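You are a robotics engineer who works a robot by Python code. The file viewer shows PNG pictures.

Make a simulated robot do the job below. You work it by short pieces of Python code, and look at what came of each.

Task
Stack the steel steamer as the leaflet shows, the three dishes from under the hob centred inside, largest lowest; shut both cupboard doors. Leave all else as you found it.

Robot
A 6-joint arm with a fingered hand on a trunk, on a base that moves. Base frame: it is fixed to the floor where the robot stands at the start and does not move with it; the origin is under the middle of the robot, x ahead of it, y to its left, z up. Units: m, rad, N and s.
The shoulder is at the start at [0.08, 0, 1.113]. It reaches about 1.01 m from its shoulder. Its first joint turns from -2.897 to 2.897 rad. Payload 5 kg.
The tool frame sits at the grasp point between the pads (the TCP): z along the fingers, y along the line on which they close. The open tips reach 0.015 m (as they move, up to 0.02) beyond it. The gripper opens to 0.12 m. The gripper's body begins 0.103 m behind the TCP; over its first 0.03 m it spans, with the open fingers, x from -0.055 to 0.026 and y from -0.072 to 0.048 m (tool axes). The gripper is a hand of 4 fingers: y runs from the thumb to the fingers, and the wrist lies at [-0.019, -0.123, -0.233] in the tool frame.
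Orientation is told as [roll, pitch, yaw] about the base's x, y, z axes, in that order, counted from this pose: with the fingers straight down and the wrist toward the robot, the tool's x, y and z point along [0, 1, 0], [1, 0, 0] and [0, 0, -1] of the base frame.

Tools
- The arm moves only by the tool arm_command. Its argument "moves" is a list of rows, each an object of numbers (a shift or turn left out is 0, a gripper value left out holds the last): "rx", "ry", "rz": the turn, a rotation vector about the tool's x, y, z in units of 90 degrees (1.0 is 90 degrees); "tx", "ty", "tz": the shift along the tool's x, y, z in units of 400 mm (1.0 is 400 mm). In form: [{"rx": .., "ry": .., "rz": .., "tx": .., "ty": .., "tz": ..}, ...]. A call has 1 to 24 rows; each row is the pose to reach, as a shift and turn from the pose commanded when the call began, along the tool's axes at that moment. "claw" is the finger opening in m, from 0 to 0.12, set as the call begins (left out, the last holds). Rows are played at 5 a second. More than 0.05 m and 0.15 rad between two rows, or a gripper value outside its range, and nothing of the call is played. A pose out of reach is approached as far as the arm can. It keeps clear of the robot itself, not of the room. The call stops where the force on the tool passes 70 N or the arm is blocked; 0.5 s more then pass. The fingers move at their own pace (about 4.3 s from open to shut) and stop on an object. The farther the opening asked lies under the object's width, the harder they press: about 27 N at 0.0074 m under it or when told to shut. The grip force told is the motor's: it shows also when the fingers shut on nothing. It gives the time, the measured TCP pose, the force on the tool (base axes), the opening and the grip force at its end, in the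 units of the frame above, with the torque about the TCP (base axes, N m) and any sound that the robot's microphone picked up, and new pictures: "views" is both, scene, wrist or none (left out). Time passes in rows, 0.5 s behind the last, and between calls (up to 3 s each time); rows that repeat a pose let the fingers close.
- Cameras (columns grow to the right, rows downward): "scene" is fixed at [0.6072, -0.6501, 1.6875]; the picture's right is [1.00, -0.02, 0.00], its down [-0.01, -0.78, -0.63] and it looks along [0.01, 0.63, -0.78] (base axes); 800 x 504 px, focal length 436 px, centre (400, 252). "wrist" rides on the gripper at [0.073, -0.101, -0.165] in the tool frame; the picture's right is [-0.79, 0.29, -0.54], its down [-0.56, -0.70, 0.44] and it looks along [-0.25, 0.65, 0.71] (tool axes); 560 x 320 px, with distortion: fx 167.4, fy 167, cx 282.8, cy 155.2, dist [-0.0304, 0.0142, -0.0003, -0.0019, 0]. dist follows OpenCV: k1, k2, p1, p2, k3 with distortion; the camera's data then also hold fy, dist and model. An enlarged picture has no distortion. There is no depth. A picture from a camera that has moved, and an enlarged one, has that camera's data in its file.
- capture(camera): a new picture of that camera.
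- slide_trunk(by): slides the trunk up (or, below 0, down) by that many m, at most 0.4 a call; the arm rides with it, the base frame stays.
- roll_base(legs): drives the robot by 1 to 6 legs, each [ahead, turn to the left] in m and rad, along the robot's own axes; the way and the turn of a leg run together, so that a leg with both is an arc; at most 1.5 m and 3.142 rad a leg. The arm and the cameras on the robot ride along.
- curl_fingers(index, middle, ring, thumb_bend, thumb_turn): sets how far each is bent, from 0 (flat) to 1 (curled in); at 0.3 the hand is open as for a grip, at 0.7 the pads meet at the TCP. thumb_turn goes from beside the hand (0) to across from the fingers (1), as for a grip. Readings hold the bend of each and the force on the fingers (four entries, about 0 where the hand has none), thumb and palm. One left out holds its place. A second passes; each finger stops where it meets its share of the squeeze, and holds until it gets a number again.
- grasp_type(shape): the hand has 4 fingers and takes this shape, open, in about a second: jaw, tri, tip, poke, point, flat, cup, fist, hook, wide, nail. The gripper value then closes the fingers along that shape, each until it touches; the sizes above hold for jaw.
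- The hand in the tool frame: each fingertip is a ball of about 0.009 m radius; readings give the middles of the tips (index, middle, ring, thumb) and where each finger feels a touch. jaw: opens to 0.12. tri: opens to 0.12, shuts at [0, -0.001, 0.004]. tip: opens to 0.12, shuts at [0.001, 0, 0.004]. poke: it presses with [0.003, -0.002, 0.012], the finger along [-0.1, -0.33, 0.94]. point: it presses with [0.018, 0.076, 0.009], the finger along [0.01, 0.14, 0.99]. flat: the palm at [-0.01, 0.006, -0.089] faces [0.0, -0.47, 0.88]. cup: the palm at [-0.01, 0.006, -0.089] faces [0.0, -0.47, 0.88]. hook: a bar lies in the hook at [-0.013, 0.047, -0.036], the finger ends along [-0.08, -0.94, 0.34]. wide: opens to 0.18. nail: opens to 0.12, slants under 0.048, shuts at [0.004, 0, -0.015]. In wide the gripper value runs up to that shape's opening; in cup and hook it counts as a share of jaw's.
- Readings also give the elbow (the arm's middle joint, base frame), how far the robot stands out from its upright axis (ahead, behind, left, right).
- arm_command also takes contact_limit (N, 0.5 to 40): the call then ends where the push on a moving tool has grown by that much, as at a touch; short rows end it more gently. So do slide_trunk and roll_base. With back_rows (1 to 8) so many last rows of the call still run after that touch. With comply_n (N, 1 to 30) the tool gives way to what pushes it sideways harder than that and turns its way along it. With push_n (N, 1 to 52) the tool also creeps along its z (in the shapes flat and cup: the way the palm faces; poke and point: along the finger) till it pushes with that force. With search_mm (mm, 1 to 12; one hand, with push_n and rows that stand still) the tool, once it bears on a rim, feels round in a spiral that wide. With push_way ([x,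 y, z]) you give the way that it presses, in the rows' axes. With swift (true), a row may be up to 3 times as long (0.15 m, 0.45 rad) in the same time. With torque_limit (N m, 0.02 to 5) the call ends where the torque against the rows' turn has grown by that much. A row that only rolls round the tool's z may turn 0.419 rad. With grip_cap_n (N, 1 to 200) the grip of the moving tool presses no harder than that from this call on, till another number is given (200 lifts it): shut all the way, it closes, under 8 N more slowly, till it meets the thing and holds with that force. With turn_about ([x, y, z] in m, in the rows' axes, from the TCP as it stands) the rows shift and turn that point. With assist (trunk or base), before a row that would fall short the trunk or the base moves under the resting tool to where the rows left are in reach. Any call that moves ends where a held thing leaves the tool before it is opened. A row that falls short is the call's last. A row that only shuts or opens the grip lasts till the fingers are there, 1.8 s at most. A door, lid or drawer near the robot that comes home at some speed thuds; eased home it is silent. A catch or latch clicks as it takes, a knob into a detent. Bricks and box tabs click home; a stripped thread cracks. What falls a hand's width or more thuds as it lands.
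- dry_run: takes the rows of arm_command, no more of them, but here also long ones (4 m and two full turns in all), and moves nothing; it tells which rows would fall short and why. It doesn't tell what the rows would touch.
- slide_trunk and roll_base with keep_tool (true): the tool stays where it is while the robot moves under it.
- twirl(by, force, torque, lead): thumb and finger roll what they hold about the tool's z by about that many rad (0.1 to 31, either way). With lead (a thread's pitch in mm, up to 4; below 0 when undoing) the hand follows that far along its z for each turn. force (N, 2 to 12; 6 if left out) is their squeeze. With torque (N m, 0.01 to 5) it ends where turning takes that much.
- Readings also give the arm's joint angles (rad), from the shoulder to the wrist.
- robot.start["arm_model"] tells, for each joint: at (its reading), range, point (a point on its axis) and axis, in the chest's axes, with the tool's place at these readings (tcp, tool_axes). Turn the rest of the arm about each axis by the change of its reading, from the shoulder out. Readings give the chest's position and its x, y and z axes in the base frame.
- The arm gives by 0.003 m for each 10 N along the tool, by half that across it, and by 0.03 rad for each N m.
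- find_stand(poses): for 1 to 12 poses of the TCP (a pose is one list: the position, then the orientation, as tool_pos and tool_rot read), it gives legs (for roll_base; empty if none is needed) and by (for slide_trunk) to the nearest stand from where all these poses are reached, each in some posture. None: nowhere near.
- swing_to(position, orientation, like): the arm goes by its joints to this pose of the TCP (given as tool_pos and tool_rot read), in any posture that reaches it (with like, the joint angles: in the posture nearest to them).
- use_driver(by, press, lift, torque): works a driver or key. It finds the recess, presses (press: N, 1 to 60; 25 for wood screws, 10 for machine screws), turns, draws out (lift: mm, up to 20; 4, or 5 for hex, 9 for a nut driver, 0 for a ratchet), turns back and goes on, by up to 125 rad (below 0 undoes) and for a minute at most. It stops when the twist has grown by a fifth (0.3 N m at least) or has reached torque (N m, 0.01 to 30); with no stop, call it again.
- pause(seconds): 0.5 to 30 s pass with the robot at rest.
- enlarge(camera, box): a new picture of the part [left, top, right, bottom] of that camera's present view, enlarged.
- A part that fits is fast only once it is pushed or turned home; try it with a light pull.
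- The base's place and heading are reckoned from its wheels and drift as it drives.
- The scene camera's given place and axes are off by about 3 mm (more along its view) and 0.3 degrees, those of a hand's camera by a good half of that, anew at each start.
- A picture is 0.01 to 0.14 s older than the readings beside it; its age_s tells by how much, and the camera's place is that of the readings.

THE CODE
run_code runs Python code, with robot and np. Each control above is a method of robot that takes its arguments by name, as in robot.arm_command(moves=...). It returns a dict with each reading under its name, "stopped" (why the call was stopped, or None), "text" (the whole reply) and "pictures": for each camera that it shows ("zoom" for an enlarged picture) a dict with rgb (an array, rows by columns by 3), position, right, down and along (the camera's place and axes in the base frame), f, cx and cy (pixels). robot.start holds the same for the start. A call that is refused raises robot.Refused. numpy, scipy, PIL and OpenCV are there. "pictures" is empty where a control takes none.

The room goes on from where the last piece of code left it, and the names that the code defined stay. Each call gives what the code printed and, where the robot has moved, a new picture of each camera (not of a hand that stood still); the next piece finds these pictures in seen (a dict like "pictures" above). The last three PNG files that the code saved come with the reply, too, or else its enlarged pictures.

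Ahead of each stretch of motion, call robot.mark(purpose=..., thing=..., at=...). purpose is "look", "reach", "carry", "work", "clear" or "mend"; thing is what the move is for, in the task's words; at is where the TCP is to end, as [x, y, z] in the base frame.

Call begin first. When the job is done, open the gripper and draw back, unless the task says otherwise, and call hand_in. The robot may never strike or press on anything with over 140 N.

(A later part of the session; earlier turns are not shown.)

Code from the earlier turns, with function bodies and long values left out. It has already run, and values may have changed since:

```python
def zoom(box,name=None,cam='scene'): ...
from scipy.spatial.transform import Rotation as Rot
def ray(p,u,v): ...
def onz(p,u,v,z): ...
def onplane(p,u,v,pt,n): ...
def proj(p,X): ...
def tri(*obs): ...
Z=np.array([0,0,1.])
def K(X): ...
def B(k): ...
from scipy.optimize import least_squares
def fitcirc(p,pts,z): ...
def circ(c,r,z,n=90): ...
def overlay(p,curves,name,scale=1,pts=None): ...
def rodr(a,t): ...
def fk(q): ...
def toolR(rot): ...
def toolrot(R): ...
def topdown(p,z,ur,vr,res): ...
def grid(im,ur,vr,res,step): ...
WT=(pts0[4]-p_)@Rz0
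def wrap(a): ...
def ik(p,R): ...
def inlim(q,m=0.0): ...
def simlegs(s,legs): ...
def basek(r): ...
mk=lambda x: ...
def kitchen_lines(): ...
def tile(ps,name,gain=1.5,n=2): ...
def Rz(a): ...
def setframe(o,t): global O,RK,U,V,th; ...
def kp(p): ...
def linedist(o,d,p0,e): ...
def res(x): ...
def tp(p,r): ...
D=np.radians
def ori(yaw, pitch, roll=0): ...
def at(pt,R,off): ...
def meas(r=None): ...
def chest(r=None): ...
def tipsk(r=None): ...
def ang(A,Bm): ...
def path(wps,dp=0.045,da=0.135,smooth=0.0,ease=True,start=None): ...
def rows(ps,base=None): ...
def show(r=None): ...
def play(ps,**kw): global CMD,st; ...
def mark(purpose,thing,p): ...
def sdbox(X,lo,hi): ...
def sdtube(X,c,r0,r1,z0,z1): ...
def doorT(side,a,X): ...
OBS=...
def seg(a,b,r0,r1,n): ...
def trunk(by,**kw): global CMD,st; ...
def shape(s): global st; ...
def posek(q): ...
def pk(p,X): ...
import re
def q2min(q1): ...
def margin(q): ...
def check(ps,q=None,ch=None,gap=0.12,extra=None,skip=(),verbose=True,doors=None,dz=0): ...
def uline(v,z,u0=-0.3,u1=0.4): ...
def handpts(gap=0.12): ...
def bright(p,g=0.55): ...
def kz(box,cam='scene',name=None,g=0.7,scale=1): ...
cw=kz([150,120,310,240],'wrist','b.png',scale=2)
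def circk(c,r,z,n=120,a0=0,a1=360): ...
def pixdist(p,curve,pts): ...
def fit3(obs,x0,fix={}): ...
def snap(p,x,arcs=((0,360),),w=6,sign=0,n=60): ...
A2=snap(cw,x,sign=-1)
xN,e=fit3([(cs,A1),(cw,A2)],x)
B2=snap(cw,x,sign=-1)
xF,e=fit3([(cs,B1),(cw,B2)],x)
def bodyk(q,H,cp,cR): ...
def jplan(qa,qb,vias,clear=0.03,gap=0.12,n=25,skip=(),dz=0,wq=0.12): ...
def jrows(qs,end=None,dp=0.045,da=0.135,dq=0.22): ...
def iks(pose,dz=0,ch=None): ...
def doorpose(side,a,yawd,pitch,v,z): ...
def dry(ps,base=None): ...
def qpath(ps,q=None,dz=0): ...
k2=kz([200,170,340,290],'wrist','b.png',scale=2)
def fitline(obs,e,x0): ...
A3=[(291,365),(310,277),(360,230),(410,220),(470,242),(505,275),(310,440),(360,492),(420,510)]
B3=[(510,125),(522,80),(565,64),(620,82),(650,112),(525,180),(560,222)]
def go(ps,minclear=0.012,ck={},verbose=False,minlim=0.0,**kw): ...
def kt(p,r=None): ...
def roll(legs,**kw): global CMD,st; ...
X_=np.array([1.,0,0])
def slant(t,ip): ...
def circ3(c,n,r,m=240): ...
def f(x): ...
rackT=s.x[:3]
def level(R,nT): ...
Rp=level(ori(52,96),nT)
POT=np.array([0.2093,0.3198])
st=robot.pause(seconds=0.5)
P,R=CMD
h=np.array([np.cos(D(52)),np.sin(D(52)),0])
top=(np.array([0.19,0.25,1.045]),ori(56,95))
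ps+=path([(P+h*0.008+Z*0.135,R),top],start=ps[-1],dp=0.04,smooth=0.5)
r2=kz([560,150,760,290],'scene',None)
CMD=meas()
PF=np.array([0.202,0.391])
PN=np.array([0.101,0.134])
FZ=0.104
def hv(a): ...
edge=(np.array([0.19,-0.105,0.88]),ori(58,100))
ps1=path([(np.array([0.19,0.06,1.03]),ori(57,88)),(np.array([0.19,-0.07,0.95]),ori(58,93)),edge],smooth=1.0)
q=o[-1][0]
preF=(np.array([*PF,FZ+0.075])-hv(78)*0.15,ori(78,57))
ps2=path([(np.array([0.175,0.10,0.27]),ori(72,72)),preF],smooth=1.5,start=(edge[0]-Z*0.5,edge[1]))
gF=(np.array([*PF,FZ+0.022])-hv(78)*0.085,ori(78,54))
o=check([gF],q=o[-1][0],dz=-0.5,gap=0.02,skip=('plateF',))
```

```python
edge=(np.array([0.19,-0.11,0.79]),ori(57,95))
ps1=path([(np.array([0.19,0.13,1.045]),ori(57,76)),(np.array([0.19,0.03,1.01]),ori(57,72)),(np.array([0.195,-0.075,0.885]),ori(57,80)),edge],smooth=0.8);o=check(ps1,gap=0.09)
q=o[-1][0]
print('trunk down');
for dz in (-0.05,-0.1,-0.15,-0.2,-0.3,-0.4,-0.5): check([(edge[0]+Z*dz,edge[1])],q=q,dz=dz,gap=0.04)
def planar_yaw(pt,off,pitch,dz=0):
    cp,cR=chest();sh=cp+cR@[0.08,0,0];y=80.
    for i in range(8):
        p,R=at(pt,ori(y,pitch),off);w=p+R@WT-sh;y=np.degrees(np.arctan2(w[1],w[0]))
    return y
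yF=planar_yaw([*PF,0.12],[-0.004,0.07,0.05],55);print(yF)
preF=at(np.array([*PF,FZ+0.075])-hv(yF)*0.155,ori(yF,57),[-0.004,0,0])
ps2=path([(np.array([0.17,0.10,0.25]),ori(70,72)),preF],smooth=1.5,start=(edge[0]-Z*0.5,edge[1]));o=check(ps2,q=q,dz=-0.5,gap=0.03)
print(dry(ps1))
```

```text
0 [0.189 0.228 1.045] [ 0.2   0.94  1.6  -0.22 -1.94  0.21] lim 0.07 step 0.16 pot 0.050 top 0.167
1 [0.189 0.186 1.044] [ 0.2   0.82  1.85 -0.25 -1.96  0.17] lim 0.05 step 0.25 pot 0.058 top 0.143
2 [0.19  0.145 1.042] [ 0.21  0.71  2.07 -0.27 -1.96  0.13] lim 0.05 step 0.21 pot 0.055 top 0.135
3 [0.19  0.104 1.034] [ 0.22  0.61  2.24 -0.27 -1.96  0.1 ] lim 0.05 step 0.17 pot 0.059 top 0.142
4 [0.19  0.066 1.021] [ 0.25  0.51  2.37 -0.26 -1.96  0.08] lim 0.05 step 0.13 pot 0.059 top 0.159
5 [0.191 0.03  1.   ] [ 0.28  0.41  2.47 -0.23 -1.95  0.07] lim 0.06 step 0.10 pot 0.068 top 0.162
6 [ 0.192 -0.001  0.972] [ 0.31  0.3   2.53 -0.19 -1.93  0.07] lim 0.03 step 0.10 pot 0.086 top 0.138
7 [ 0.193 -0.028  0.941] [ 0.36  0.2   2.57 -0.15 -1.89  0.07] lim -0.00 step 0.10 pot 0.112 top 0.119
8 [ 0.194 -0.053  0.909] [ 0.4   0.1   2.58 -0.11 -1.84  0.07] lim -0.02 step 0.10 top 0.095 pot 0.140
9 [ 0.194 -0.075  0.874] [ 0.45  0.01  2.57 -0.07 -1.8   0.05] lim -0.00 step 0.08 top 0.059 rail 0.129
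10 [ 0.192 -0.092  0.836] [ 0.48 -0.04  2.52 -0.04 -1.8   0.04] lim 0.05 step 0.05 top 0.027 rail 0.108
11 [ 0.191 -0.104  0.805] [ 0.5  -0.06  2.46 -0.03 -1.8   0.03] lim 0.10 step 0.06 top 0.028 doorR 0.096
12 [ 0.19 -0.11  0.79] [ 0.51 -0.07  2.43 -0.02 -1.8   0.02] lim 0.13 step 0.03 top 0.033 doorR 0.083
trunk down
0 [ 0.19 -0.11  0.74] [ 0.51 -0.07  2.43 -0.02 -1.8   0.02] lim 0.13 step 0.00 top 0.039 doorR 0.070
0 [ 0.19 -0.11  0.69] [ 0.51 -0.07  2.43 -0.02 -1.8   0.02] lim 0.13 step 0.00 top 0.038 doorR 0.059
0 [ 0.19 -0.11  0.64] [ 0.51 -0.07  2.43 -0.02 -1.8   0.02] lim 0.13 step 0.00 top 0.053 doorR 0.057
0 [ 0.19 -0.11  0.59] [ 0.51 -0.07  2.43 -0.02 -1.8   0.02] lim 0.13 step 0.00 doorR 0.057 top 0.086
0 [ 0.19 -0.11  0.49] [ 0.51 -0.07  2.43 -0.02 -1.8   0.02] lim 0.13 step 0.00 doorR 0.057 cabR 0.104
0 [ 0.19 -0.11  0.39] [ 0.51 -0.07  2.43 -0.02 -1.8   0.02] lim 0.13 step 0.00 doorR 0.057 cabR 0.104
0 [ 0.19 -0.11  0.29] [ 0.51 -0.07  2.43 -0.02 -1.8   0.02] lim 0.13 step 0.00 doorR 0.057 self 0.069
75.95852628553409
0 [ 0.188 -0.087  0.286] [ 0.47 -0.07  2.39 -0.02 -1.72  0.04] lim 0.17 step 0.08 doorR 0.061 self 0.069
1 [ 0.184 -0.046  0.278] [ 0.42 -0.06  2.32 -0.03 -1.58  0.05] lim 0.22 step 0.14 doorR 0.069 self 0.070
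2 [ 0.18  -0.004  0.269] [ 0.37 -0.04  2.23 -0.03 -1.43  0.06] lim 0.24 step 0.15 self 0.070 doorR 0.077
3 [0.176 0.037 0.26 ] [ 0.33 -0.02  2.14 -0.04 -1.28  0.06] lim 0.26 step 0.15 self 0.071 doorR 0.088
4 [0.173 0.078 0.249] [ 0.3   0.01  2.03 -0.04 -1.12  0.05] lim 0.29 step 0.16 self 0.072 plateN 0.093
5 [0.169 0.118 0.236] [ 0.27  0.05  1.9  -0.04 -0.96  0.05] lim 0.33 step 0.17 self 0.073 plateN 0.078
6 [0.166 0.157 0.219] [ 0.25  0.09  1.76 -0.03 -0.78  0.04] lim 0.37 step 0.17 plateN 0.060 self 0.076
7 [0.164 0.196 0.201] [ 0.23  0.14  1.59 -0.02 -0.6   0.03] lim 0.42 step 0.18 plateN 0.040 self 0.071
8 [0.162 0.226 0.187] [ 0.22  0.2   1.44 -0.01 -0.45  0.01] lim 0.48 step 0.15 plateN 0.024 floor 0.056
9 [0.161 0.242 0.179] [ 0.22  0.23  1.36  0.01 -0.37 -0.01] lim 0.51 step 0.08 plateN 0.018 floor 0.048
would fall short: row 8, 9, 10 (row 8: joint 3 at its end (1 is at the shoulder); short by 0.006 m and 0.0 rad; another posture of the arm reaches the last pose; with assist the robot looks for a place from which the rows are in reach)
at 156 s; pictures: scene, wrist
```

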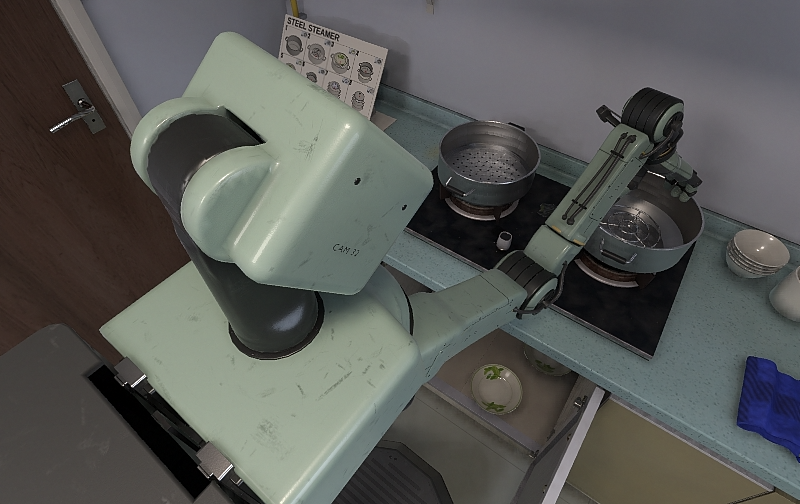

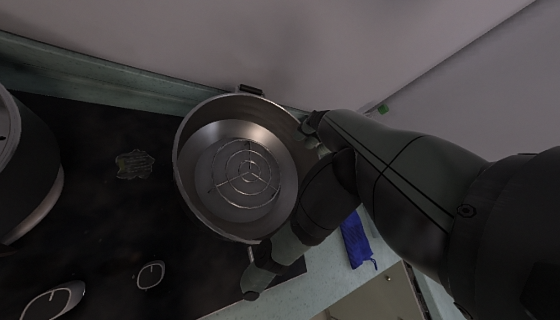

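```python
gF=at(np.array([*PF,FZ+0.022])-hv(yF)*0.085,ori(yF,54),[-0.004,0,0])
mark('reach','largest dish',gF[0])
shape('jaw')
edge=(np.array([0.205,-0.11,0.79]),ori(57,95))
ps1=path([(np.array([0.195,0.13,1.045]),ori(57,76)),(np.array([0.21,0.03,1.005]),ori(57,74)),(np.array([0.22,-0.07,0.885]),ori(57,83)),edge],smooth=0.8)
go(ps1,ck=dict(gap=0.09),minclear=0.02,claw=0.03,grip_cap_n=200)
trunk(-0.25);trunk(-0.245);CMD=meas()
ps2=path([(np.array([0.175,0.10,0.255]),ori(70,72)),(preF[0]+[0,0,0.008],preF[1])],smooth=1.5)
go(ps2,ck=dict(gap=0.03),minclear=0.02);print(st['fingertips'])
p1=kz([170,70,400,260],'wrist',None,scale=2);overlay(p1,[circk(PF,0.1035,0.137)],'a.png',1,tipsk())
p2=kz([0,100,300,320],'wrist',None,scale=2);overlay(p2,[circk(PN,0.0945,0.137,60,-20,200)],'b.png',1)
```

```text
t 156.7 stop: None | p [0.1886 0.2505 1.044 ] err mm [-0.1  0.2 -0.4] deg [-0.11 -0.06 -0.05] F [ 0.2  1.  -0.6] T [-0.01  0.   -0.01] gap 0.1137 grip 0.1 ff [0.0, 0.0, 0.1, 0.0, 0.1, 0.0] q [0.197, 1.018, 0.0, 1.44, -0.204, -1.915, 0.239] chest z 1.2281
[[0.0068, 0.0682, 0.0041], [-0.0143, 0.0697, 0.0039], [-0.0352, 0.0733, -0.001], [0.0013, -0.0692, 0.0022]]
rows 13 clear 0.024 lim 0.04 step 0.25 every row is in reach
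t 159.8 stop: None | p [ 0.2059 -0.1112  0.7916] err mm [ 0.9 -1.2  1.6] deg [-0.32  0.    0.03] F [-0.1 -0.1  0.3] T [ 0.    0.01 -0.01] gap 0.0316 grip 0.1 ff [0.0, 0.1, 0.1, 0.1, 0.1, 0.0] q [0.564, -0.049, 0.0, 2.414, 0.009, -1.812, -0.016] chest z 1.2282
   > joints allow a turn about the tool's z of: [0.698, -0.873]
t 163.3 stop: None | p [ 0.2058 -0.112   0.5426] err mm [ 0.8 -2.   2.8] deg [-0.32  0.    0.03] F [-0.1 -0.5 -0.7] T [-0.01  0.   -0.01] gap 0.0316 grip 0.1 ff [0.0, 0.0, 0.1, 0.1, 0.0, 0.0] q [0.562, -0.051, 0.0, 2.417, 0.009, -1.813, -0.016] chest z 0.978
t 166.6 stop: None | p [ 0.2057 -0.1119  0.2965] err mm [ 0.7 -1.9  2.5] deg [-0.32  0.    0.03] F [-0.1 -0.3  0.2] T [-0.01  0.06 -0.01] gap 0.0316 grip 0.1 ff [0.0, 0.0, 0.0, 0.0, 0.0, 0.0] q [0.562, -0.051, 0.0, 2.419, 0.009, -1.815, -0.016] chest z 0.7322
rows 10 clear 0.026 lim 0.18 step 0.18 every row is in reach
t 169.0 stop: None | p [0.1636 0.241  0.1886] err mm [ 3.1 -0.6  1.6] deg [-0.06 -0.03 -0.07] F [-0.  -1.6 -0.6] T [ 0.03 -0.01  0.02] gap 0.0316 grip 0.1 ff [0.1, 0.1, 0.0, 0.0, 0.0, 0.0] q [0.222, 0.227, 0.0, 1.375, 0.021, -0.382, -0.023] chest z 0.733
   > joints allow a turn about the tool's z of: [0.0, 0.0]
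[[0.0074, 0.0238, 0.0046], [-0.0141, 0.024, 0.0041], [-0.035, 0.025, 0.0004], [0.0005, -0.0249, 0.0034]]
at 169 s; pictures: scene, wrist, a.png, b.png
```

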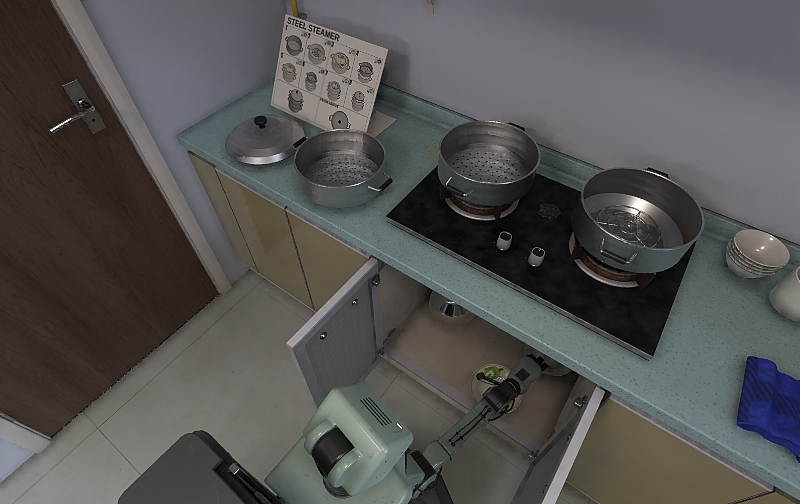

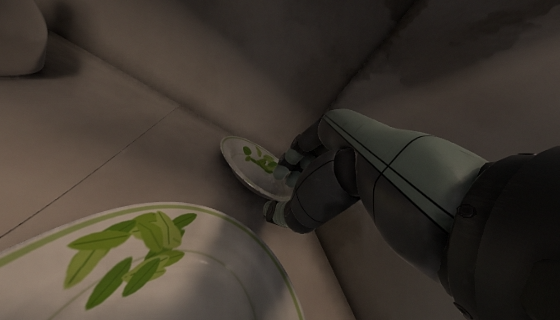

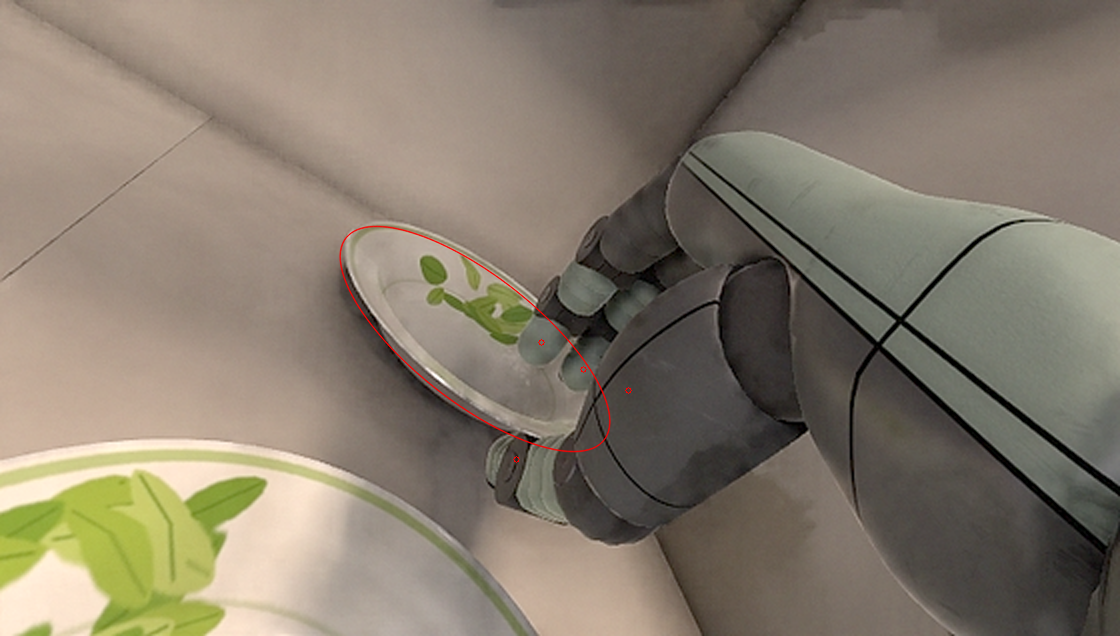

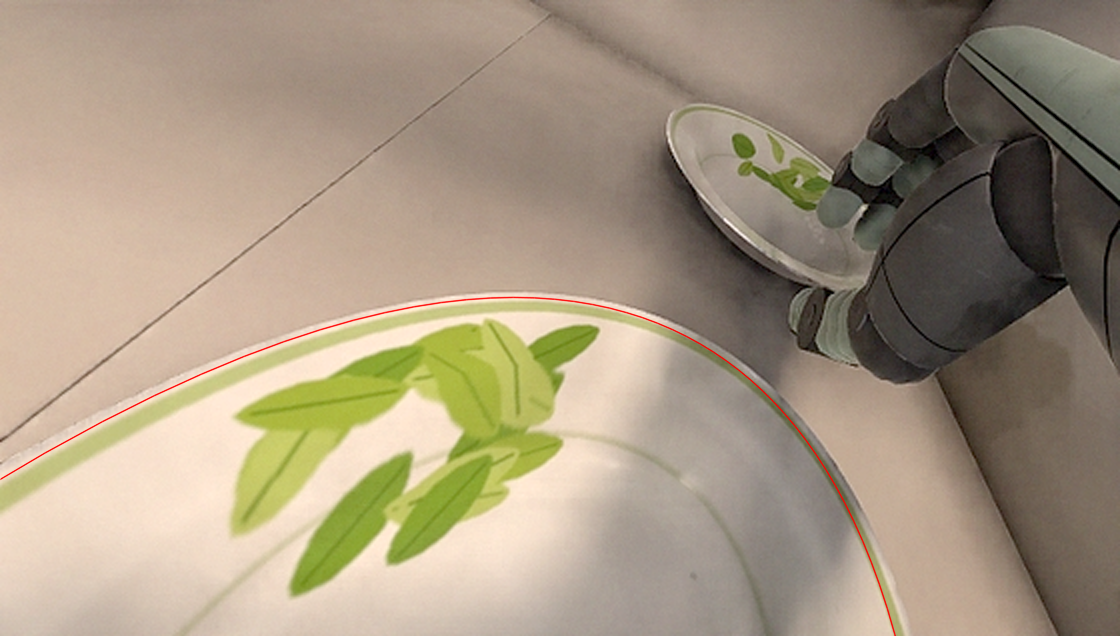

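```python
CMD=meas()
p3=kz([205,128,315,208],'wrist','a.png',scale=2);p4=kz([245,150,365,240],'wrist',None,scale=2);overlay(p4,[],'b.png',1,tipsk())
p5=kz([485,340,585,410],'scene',None);overlay(p5,[circk(PF,0.1035,0.139)],'c.png',1,tipsk())
```

```text
at 169 s; pictures: a.png, b.png, c.png
```

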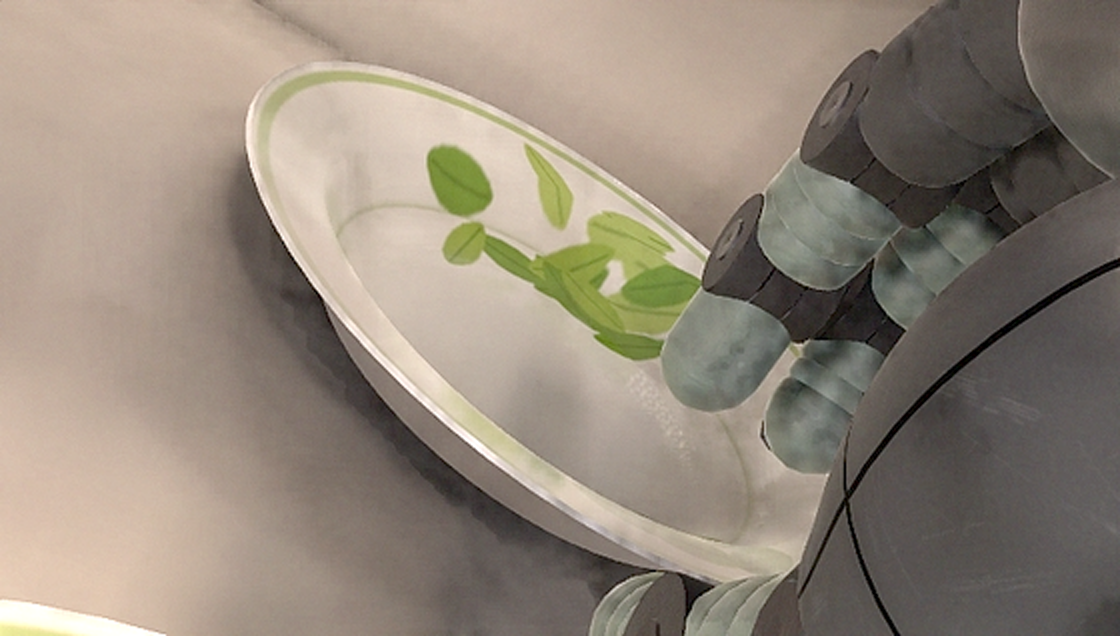

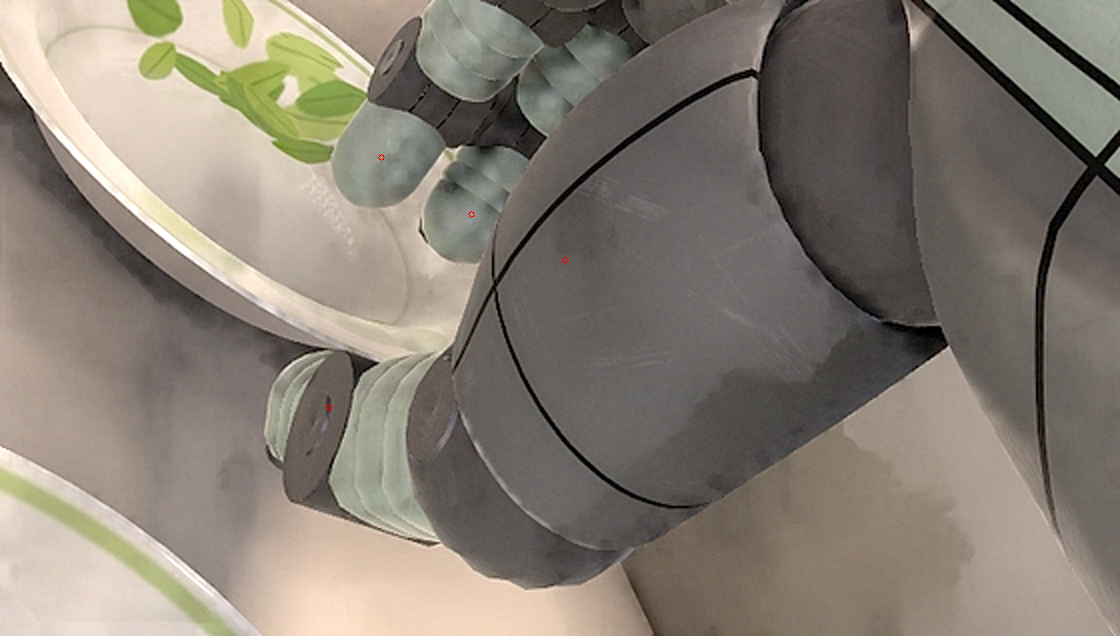

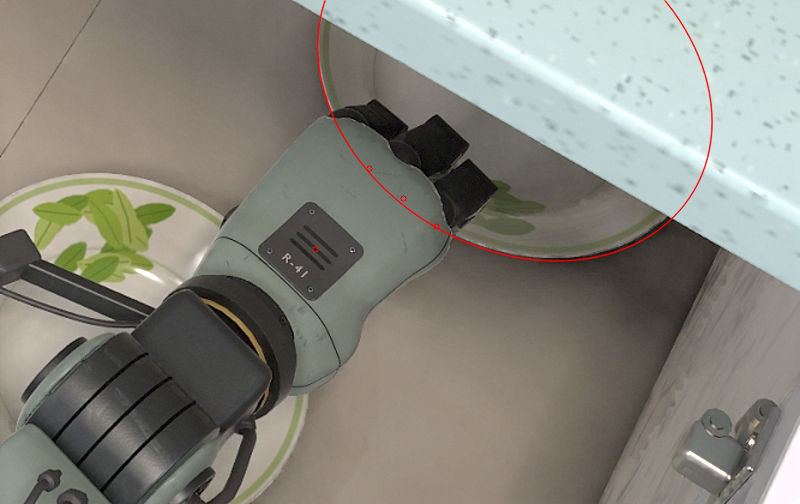

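```python
far=[(246,130),(262,88),(325,61),(420,78),(520,118),(620,180),(700,243)]
nearb=[(255,180),(290,255),(326,303),(400,380),(480,452),(600,535),(680,570)]
neart=[(345,308),(410,378),(490,447),(600,522),(700,568)]
xf,e=fit3([(p3,far+neart),(cw,B2),(k2,B3)],xF);print('stereo',xf,e)
xf,e=fit3([(p3,far+neart)],xF,{3:0.103});print('top edge',xf,e)
print('bottom edge',fit3([(p3,nearb)],xf,{0:xf[0],1:xf[1],3:0.103}))
print('lip inner',fit3([(p3,[(335,235),(380,315),(470,400),(560,470),(680,530),(740,545),(327,200)])],[*xf[:2],0.13,0.085],{0:xf[0],1:xf[1]}))
print('green ring',fit3([(p3,[(338,232),(360,212),(400,205),(450,212),(735,450),(748,495),(740,535)])],[*xf[:2],0.11,0.068],{0:xf[0],1:xf[1]}))
print('outer silhouette',fit3([(p3,[(328,310),(360,370),(440,460),(540,525),(620,563)])],[*xf[:2],0.11,0.07],{0:xf[0],1:xf[1]}))
print('near plate',fit3([(p2,[(0,463),(200,372),(400,303),(520,292),(650,312),(760,372),(850,490),(905,630)]),(cw,A2),(k2,A3)],xN))
print('near plate',fit3([(p2,[(0,463),(200,372),(400,303),(520,292),(650,312),(760,372),(850,490),(905,630)])],xN,{3:0.0945}))
print('floor seam',[onplane(p2,*q,[-0.003,0,0],X_) for q in [(0,441),(552,14)]])
t4=kt(p4);t3=kt(p3);ft=np.array(st['fingertips'])
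def joint(t,q,prev,L,off):
    o,d=ray(t,*q);s=np.linspace(0.08,np.linalg.norm(prev-o),600);Pts=o+s[:,None]*d-[off,0,0];return Pts[np.abs(np.linalg.norm(Pts-prev,axis=1)-L).argmin()]
ip=joint(t4,(321,420),ft[3],0.0275,0.011);mcp=joint(t4,(433,408),ip,0.032,0.012);print('thumb',ft[3],ip,mcp)
for L in (0.02,0.024):
    dip=joint(t3,(731,244),ft[0],L,0.008);pip=joint(t3,(838,105),dip,0.025,0.009);print('index',ft[0],dip,pip)
```

```text
stereo [0.2028 0.3816 0.1452 0.1024] 0.0013742475775184626
top edge [0.2024 0.3913 0.143  0.103 ] 0.00046395422423284424
bottom edge (array([0.2024, 0.3913, 0.1407, 0.103 ]), np.float64(0.0002967939940663389))
lip inner (array([0.2024, 0.3913, 0.1352, 0.0797]), np.float64(0.0005474620668037627))
green ring (array([0.2024, 0.3913, 0.1186, 0.0681]), np.float64(0.0009683395130643919))
outer silhouette (array([0.2024, 0.3913, 0.1138, 0.068 ]), np.float64(0.000527623707281887))
near plate (array([0.1022, 0.132 , 0.1401, 0.0946]), np.float64(0.001368863697447131))
near plate (array([ 0.1177, -0.0242,  0.3103,  0.0945]), np.float64(0.00267885408285646))
floor seam [array([-0.003 ,  0.1773,  0.1115]), array([-0.003 ,  0.5509,  0.112 ])]
thumb [ 0.0005 -0.0249  0.0034] [ 0.0002 -0.0383 -0.0207] [-0.0001 -0.0443 -0.0521]
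index [0.0074 0.0238 0.0046] [ 0.0112  0.0287 -0.0143] [ 0.01    0.0464 -0.0352]
index [0.0074 0.0238 0.0046] [ 0.0128  0.0248 -0.0188] [ 0.0116  0.0419 -0.0391]
at 169 s; pictures: none, as the robot has not moved
```

```python
PF=np.array([0.2024,0.3913]);FZ=0.110
OBS['floor']=lambda X:sdbox(X,[-1.15,0.0,-0.1],[1.1,0.6,FZ])
OBS['plateN']=lambda X:sdtube(X,PN,-1,0.095,0.1,0.141)
def handpts(gap=0.12):
    S=[];y=gap/2+0.009;fl=np.interp(gap,[0,0.03,0.1,0.12],[1,1,0.5,0.0])
    for x,dz,bl in ((0.008,0,0.006+0.007*fl),(-0.014,0.001,0.021),(-0.036,-0.004,0.011+0.006*fl)):
        kn=np.array([x,0.039,-0.080+dz]);tip=np.array([x,y,0.004+dz-max(0,y-0.069)*0.6]);d=tip-kn;nrm=np.array([0,d[2],-d[1]])/np.linalg.norm(d)
        pip=kn+d*0.49+nrm*bl;dip=kn+d*0.79+nrm*bl*(0.72 if x<0 else 0.15)
        S+=[seg(kn,pip,0.013,0.0105,6),seg(pip,dip,0.0105,0.0095,5),seg(dip,tip,0.009,0.009,5)]
    G=[0,0.03,0.1,0.12,0.18];tb=np.array([0.005,-0.03,-0.09]);tt=np.array([0,-y-0.001,0.0035-max(0,y-0.069)*0.6])
    ip=np.array([0,np.interp(gap,G,[-0.025,-0.038,-0.063,-0.065,-0.075]),np.interp(gap,G,[-0.019,-0.021,-0.024,-0.024,-0.028])]);mc=np.array([0,np.interp(gap,G,[-0.036,-0.044,-0.052,-0.052,-0.054]),-0.052])
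    S+=[seg(tb,mc,0.018,0.013,5),seg(mc,ip,0.012,0.011,4),seg(ip,tt,0.0105,0.009,5)]
    for x in (0.006,-0.016,-0.038): S.append(seg([x,0.03,-0.088],[x,-0.045,-0.135],0.016,0.024,6))
    S.append(seg([-0.019,-0.06,-0.15],WT,0.036,0.05,5));S.append(np.array([[*WT,0.062],[0.073,-0.101,-0.165,0.025]]));S.append(seg([0.073,-0.11,-0.175],[0,-0.095,-0.195],0.018,0.018,4))
    return np.vstack(S)
def rp(C,yaw,r,z,pitch,off):  # tool point off at radius r (towards the robot) and height z
    return at(np.array([C[0],C[1],z])-hv(yaw)*r,ori(yaw,pitch),np.array(off)+[-0.004,0,0])
yF=planar_yaw([*PF,0.13],[-0.004,0.06,0.053],49);print(yF)
TH=[0,-0.019,0.0035]
ps=path([rp(PF,yF,0.135,0.137,51,TH),rp(PF,yF,0.116,0.129,49,TH)],dp=0.015,da=0.05,smooth=0.5)
go(ps,ck=dict(gap=0.018,skip=('plateF',)),minclear=0.004,verbose=True,claw=0.018)
T=tipsk();print(np.c_[np.linalg.norm(T[:,:2]-PF,axis=1),T[:,2]],st['fingertips'])
p3=kz([195,128,335,228],'wrist',None,scale=2);overlay(p3,[circk(PF,0.103,0.143)],'a.png',1,T)
p5=kz([485,340,585,410],'scene',None);overlay(p5,[circk(PF,0.103,0.143)],'c.png',1,T)
```

```text
75.8312804558212
rows 6 clear 0.008 lim 0.52 step 0.15 every row is in reach
0 [0.164 0.246 0.183] [ 0.22  0.24  1.33  0.03 -0.33 -0.03] lim 0.52 step 0.05 plateN 0.025 floor 0.050
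1 [0.166 0.256 0.172] [ 0.22  0.26  1.24  0.03 -0.24 -0.03] lim 0.54 step 0.09 plateN 0.018 floor 0.039
2 [0.167 0.265 0.161] [ 0.22  0.29  1.15  0.03 -0.14 -0.03] lim 0.57 step 0.10 plateN 0.011 floor 0.028
3 [0.169 0.276 0.151] [ 0.22  0.33  1.04  0.07 -0.04 -0.07] lim 0.61 step 0.11 plateN 0.009 floor 0.018
4 [0.172 0.286 0.146] [ 0.22  0.37  0.95 -0.07  0.04  0.07] lim 0.65 step 0.15 plateN 0.008 floor 0.012
5 [0.173 0.291 0.144] [ 0.22  0.39  0.9  -0.03  0.07  0.03] lim 0.67 step 0.05 plateN 0.009 floor 0.010
t 170.6 stop: None | p [0.1704 0.292  0.1432] err mm [-2.6  0.5 -0.9] deg [0.14 0.23 0.03] F [ 0.1  0.6 -0.2] T [-0.02 -0.   -0.02] gap 0.017 grip 0.0 ff [0.0, 0.2, 0.0, 0.0, 0.1, 0.0] q [0.211, 0.391, 0.0, 0.89, 0.002, 0.08, 0.003] chest z 0.733
   > joints allow a turn about the tool's z of: [0.0, 0.0]
[[0.0884 0.1511]
 [0.0879 0.1514]
 [0.0935 0.1558]
 [0.1176 0.1289]] [[0.0081, 0.0179, 0.0052], [-0.014, 0.0179, 0.0046], [-0.0349, 0.0197, 0.0002], [0.0003, -0.0194, 0.0021]]
at 171 s; pictures: scene, wrist, a.png, c.png
```

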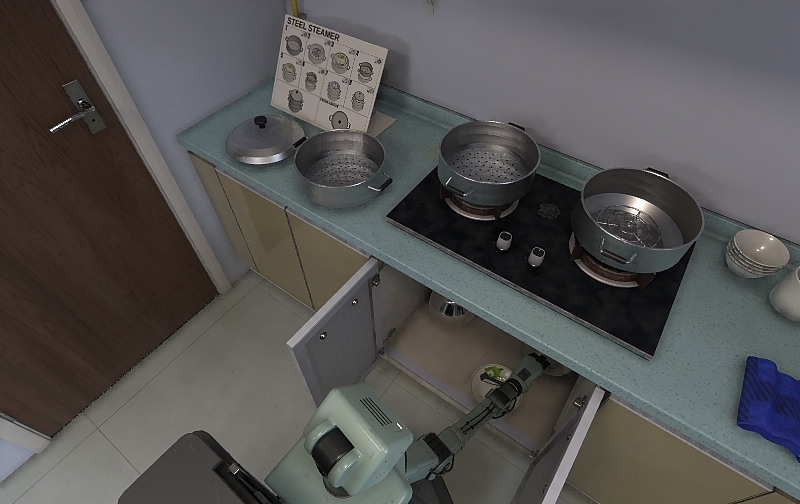

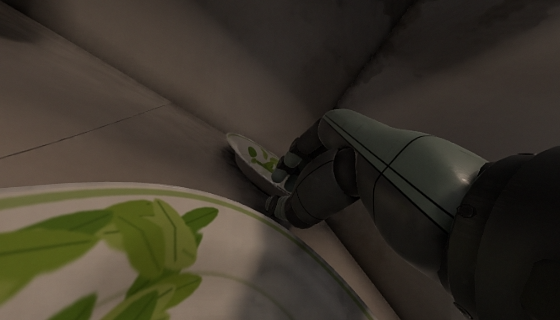

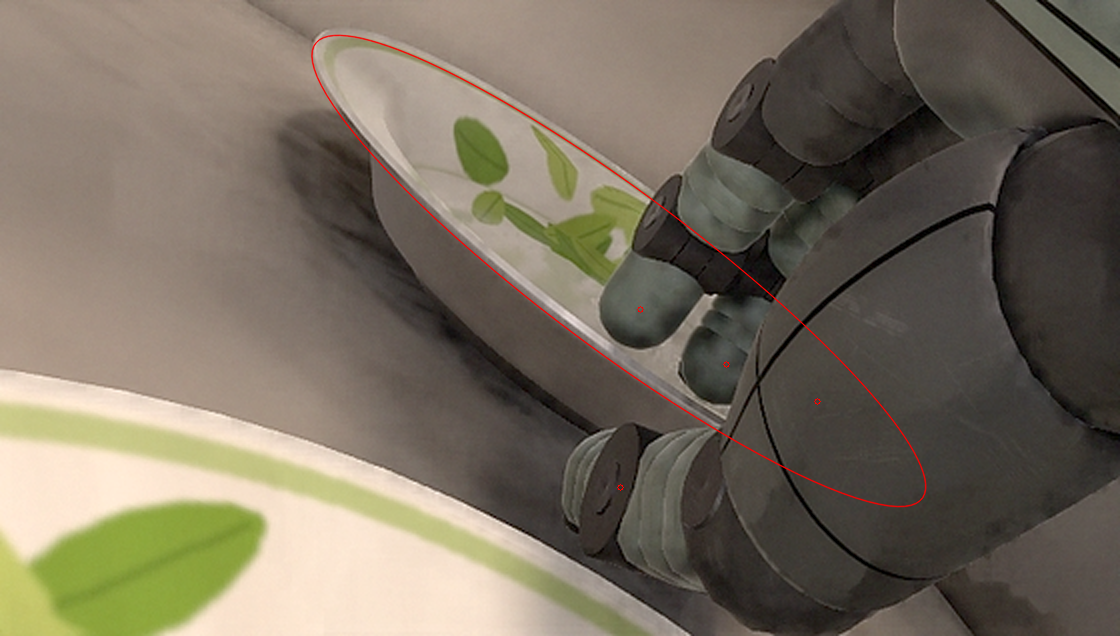

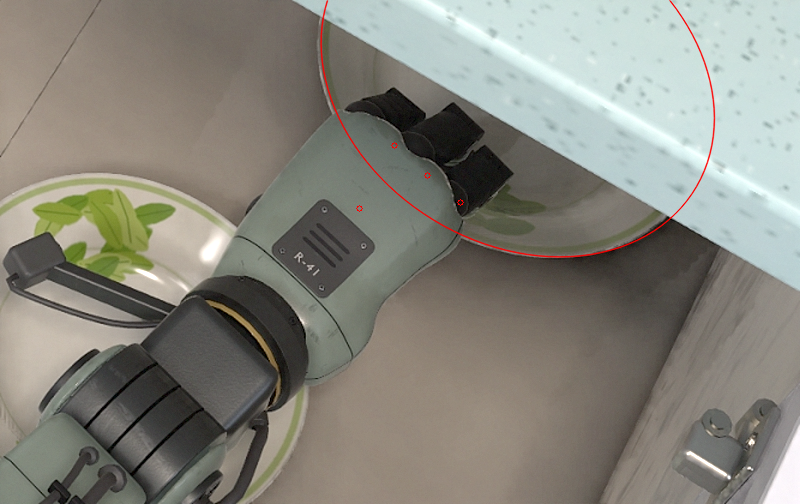

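```python
CMD=meas()
def rz(C):
    T=tipsk();print('tips r,z',np.round(np.c_[np.linalg.norm(T[:,:2]-C[:2],axis=1),T[:,2]],4).tolist(),st['fingertips'])
def touches():
    m=re.search(r'touch: (\[.*\])',st['text'])
    return eval(m.group(1).replace('-,','None,').replace('-]','None]')) if m else [None]*4
def trz(C):
    P,R=meas();print('touch r,z',[None if t is None else (round(float(np.linalg.norm((P+R@t)[:2]-C[:2])),4),round(float((P+R@t)[2]),4)) for t in touches()])
TH=[0,-0.0194,0.0025]
ok=play(path([rp(PF,yF,0.092,0.1245,49,TH)],dp=0.005,ease=False),contact_limit=3);rz(PF);trz(PF)
if ok:
    g=(CMD[0]-CMD[1][:,1]*0.004,CMD[1])
    play([CMD,g,g,g,g,g],claw=0.0,grip_cap_n=200);rz(PF);trz(PF)
p3=kz([195,128,335,228],'wrist',None,scale=2);overlay(p3,[circk(PF,0.103,0.145)],'a.png',1,tipsk())
```

```text
t 172.2 stop: None | p [0.1787 0.3155 0.1395] err mm [-0.5 -0.2  0.4] deg [-0.21  0.01  0.28] F [-0.5 -0.8  0.2] T [0.01 0.02 0.06] gap 0.0178 grip 0.1 ff [0.0, 0.1, 0.1, 0.0, 0.0, 0.1] q [0.216, 0.496, 0.0, 0.709, -0.019, 0.154, 0.016] chest z 0.733
   > joints allow a turn about the tool's z of: [0.0, 0.0]
tips r,z [[0.0637, 0.1473], [0.0634, 0.1477], [0.0709, 0.1522], [0.0927, 0.1252]] [[0.0081, 0.0179, 0.0052], [-0.014, 0.0179, 0.0046], [-0.0349, 0.0197, 0.0002], [0.0003, -0.0194, 0.0021]]
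touch r,z [None, None, None, None]
t 174.4 stop: None | p [0.1791 0.3137 0.1383] err mm [0.7 0.9 1.8] deg [ 0.19 -0.76  0.46] F [0.3 2.7 2.5] T [ 0.21 -0.38  0.15] gap 0.0029 grip 27.3 ff [13.8, 6.2, 9.0, 0.0, 26.6, 0.0] q [0.216, 0.494, 0.0, 0.7, -0.037, 0.173, 0.023] chest z 0.733
   > mean force: [1.49, 2.16, 2.43]
   > touch: [[0.0079, -0.0017, 0.0032], [-0.0127, -0.0015, 0.0029], [-0.0389, 0.0032, 0.001], [0.0001, -0.0055, 0.0028]]
   > joints allow a turn about the tool's z of: [0.0, 0.0]
tips r,z [[0.0761, 0.139], [0.0751, 0.1384], [0.0797, 0.1444], [0.0887, 0.1288]] [[0.0085, 0.005, 0.0033], [-0.0125, 0.0047, 0.0042], [-0.037, 0.0099, 0.0012], [0.001, -0.012, 0.0021]]
touch r,z [(0.081, 0.1347), (0.0806, 0.1353), (0.0852, 0.1401), (0.0833, 0.1326)]
at 174 s; pictures: scene, wrist, a.png
```

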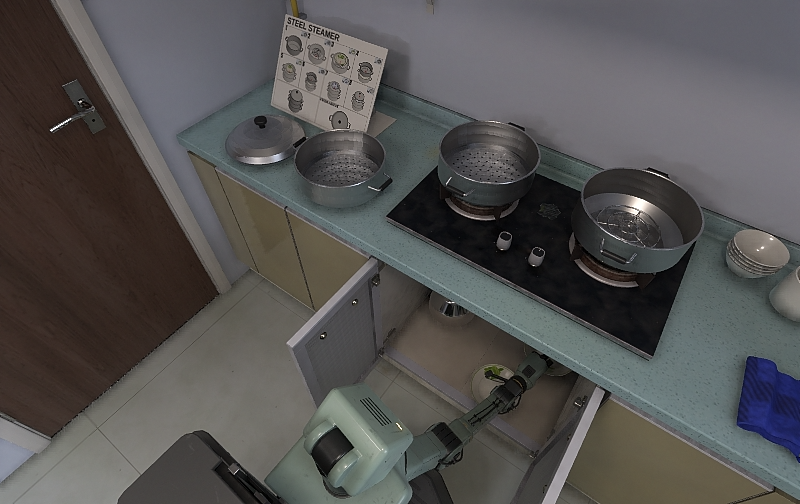

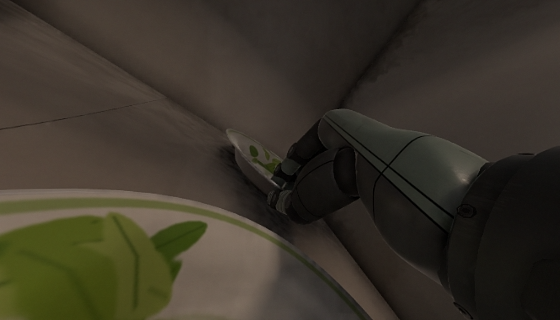

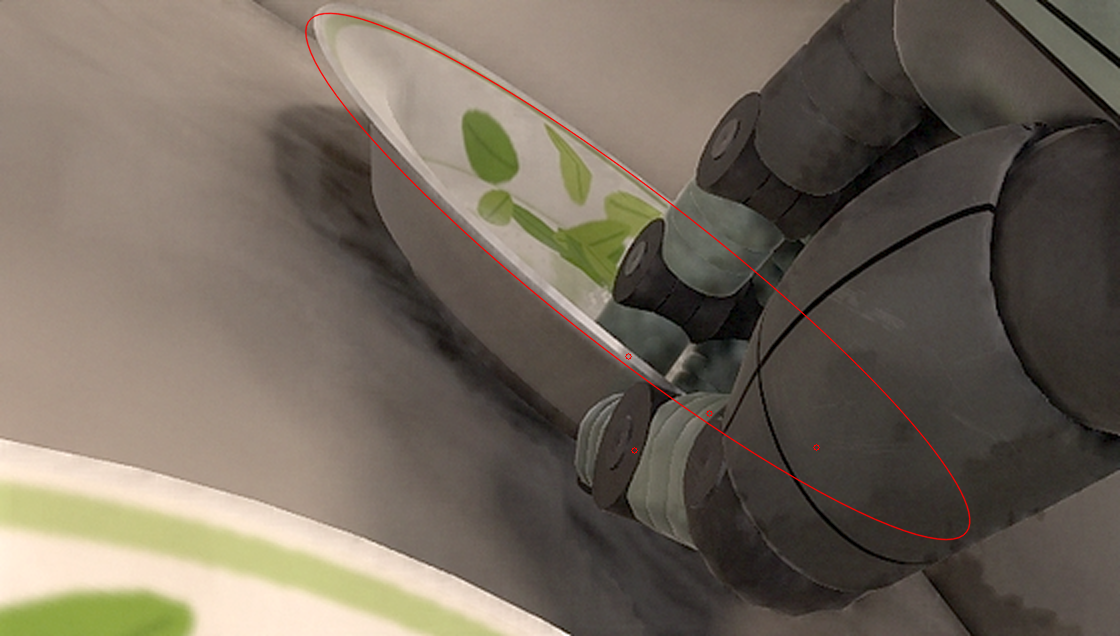

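```python
mark('carry','largest dish',[POT[0]-0.02,POT[1]-0.07,0.96])
P0g,R0g=meas();cT0=R0g.T@(np.array([*PF,0.147])-P0g);nT0=R0g.T@Z;print(cT0,nT0)
g=(P0g+Z*0.025+hv(yF)*0.004,ori(yF,46))
play(path([g],dp=0.006)+[g]*2);trz(PF);print(st['fingertips'])
p6=kz([195,128,335,228],'wrist',None,scale=2);overlay(kt(p6),[circ3(cT0,nT0,0.103)],'a.png',1)
```

```text
[-0.0043  0.0665  0.047 ] [-0.012   0.6609 -0.7504]
t 176.5 stop: None | p [0.1784 0.3173 0.1612] err mm [-1.7 -0.2 -2.1] deg [-0.31 -0.31 -0.15] F [ 1.1 -0.1 -2. ] T [-0.15 -0.03  0.01] gap 0.0022 grip 26.4 ff [22.2, 3.9, 4.6, 0.0, 29.9, 0.0] q [0.211, 0.464, 0.0, 0.791, 0.058, 0.155, -0.063] chest z 0.7329
   > mean force: [-0.52, 0.1, -2.14]
   > touch: [[0.0156, -0.0005, 0.0021], [-0.0123, -0.0028, 0.0018], [-0.0364, 0.0007, 0.0019], [0.0046, -0.0055, 0.0048]]
   > joints allow a turn about the tool's z of: [0.0, 0.0]
touch r,z [(0.0792, 0.1592), (0.0787, 0.158), (0.0821, 0.1605), (0.0788, 0.1539)]
[[0.0135, 0.0044, 0.0036], [-0.0135, 0.0041, 0.0037], [-0.0356, 0.0073, 0.0003], [0.0054, -0.0118, 0.0025]]
at 176 s; pictures: scene, wrist, a.png
```

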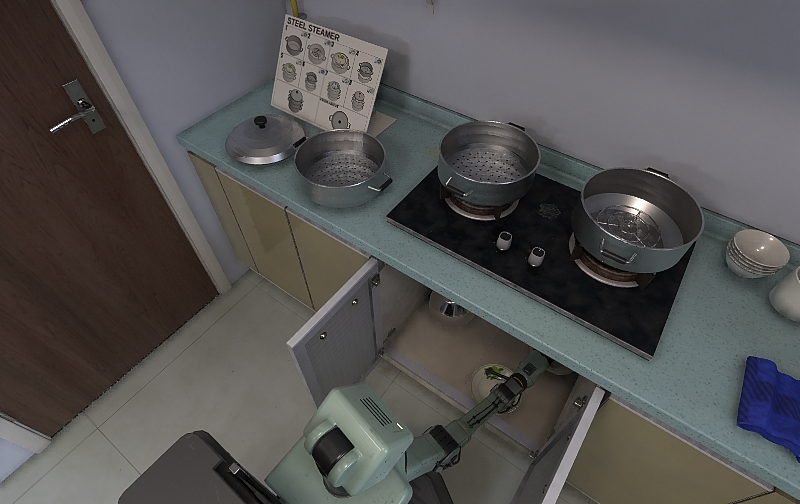

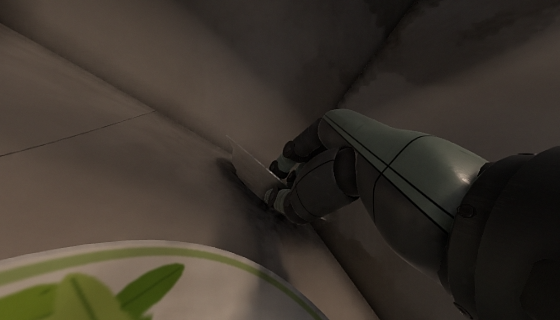

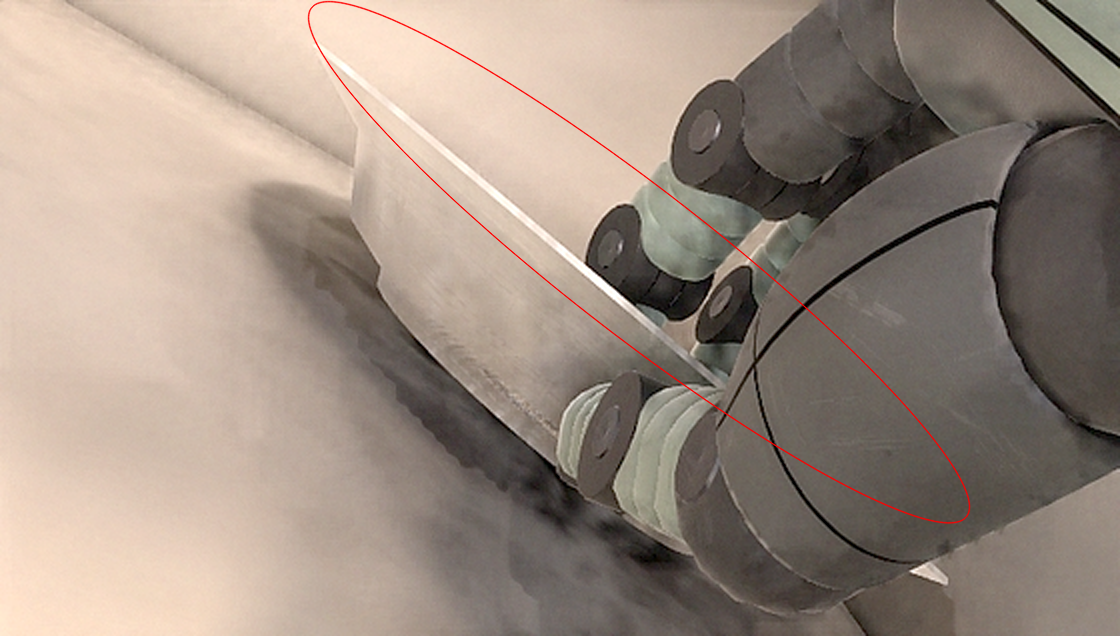

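```python
def fitplate(obs,c0,n0,Rr_=0.103,anchor=None):
    def f(x):
        n=Rot.from_rotvec([x[3],x[4],x[5]]).apply(n0);r=[pixdist(p,circ3(x[:3],n,Rr_),pts) for p,pts in obs]
        r.append([np.dot(x[3:6],n0)*0.1])
        if anchor is not None:
            r.append((x[:3]+Rot.from_rotvec(x[3:6]).apply(anchor-c0)-anchor)*0.15)
        return np.concatenate(r)
    best=min((least_squares(f,[*(Rot.from_rotvec([a_,0,0]).apply(c0) if anchor is not None else c0),a_,0,0]) for a_ in (0,0.2,0.5)),key=lambda s:s.cost)
    x=best.x;return x[:3],Rot.from_rotvec(x[3:6]).apply(n0),np.degrees(x[3:6]),np.abs(best.fun).max()
print(fitplate([(kt(p6),[(312,42),(400,108),(500,192),(600,278),(700,365),(946,576)])],cT0,nT0,anchor=np.zeros(3)))
g=(P0g+Z*0.055+hv(yF)*0.012,ori(yF,43))
play(path([g],dp=0.007)+[g]*3);print(st['fingertips'])
p6=kz([195,128,335,228],'wrist',None,scale=2);overlay(kt(p6),[circ3(cT0,nT0,0.103)],'a.png',1)
```

```text
(array([-0.0074,  0.0514,  0.0585]), array([-0.117 ,  0.8026, -0.585 ]), array([12.4782,  4.6476,  3.9428]), np.float64(0.0004914009797015027))
t 178.4 stop: None | p [0.1812 0.325  0.193 ] err mm [-0.9 -0.3 -0.3] deg [-0.11 -0.13 -0.13] F [ 0.7 -0.1 -3.9] T [-0.24  0.05  0.01] gap 0.0023 grip 26.6 ff [19.1, 5.3, 2.7, 0.0, 27.6, 0.0] q [0.215, 0.45, 0.0, 0.871, 0.021, 0.145, -0.023] chest z 0.733
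   > mean force: [0.28, -0.19, -3.74]
   > touch: [[0.0092, 0.0035, -0.0009], [-0.0115, -0.0005, -0.0003], [-0.0362, -0.0002, 0.0008], [0.0, -0.0058, 0.0057]]
   > joints allow a turn about the tool's z of: [0.0, 0.0]
[[0.008, 0.0067, 0.0037], [-0.0127, 0.0049, 0.0038], [-0.0359, 0.0076, 0.0004], [0.0009, -0.0105, 0.0023]]
at 178 s; pictures: scene, wrist, a.png
```

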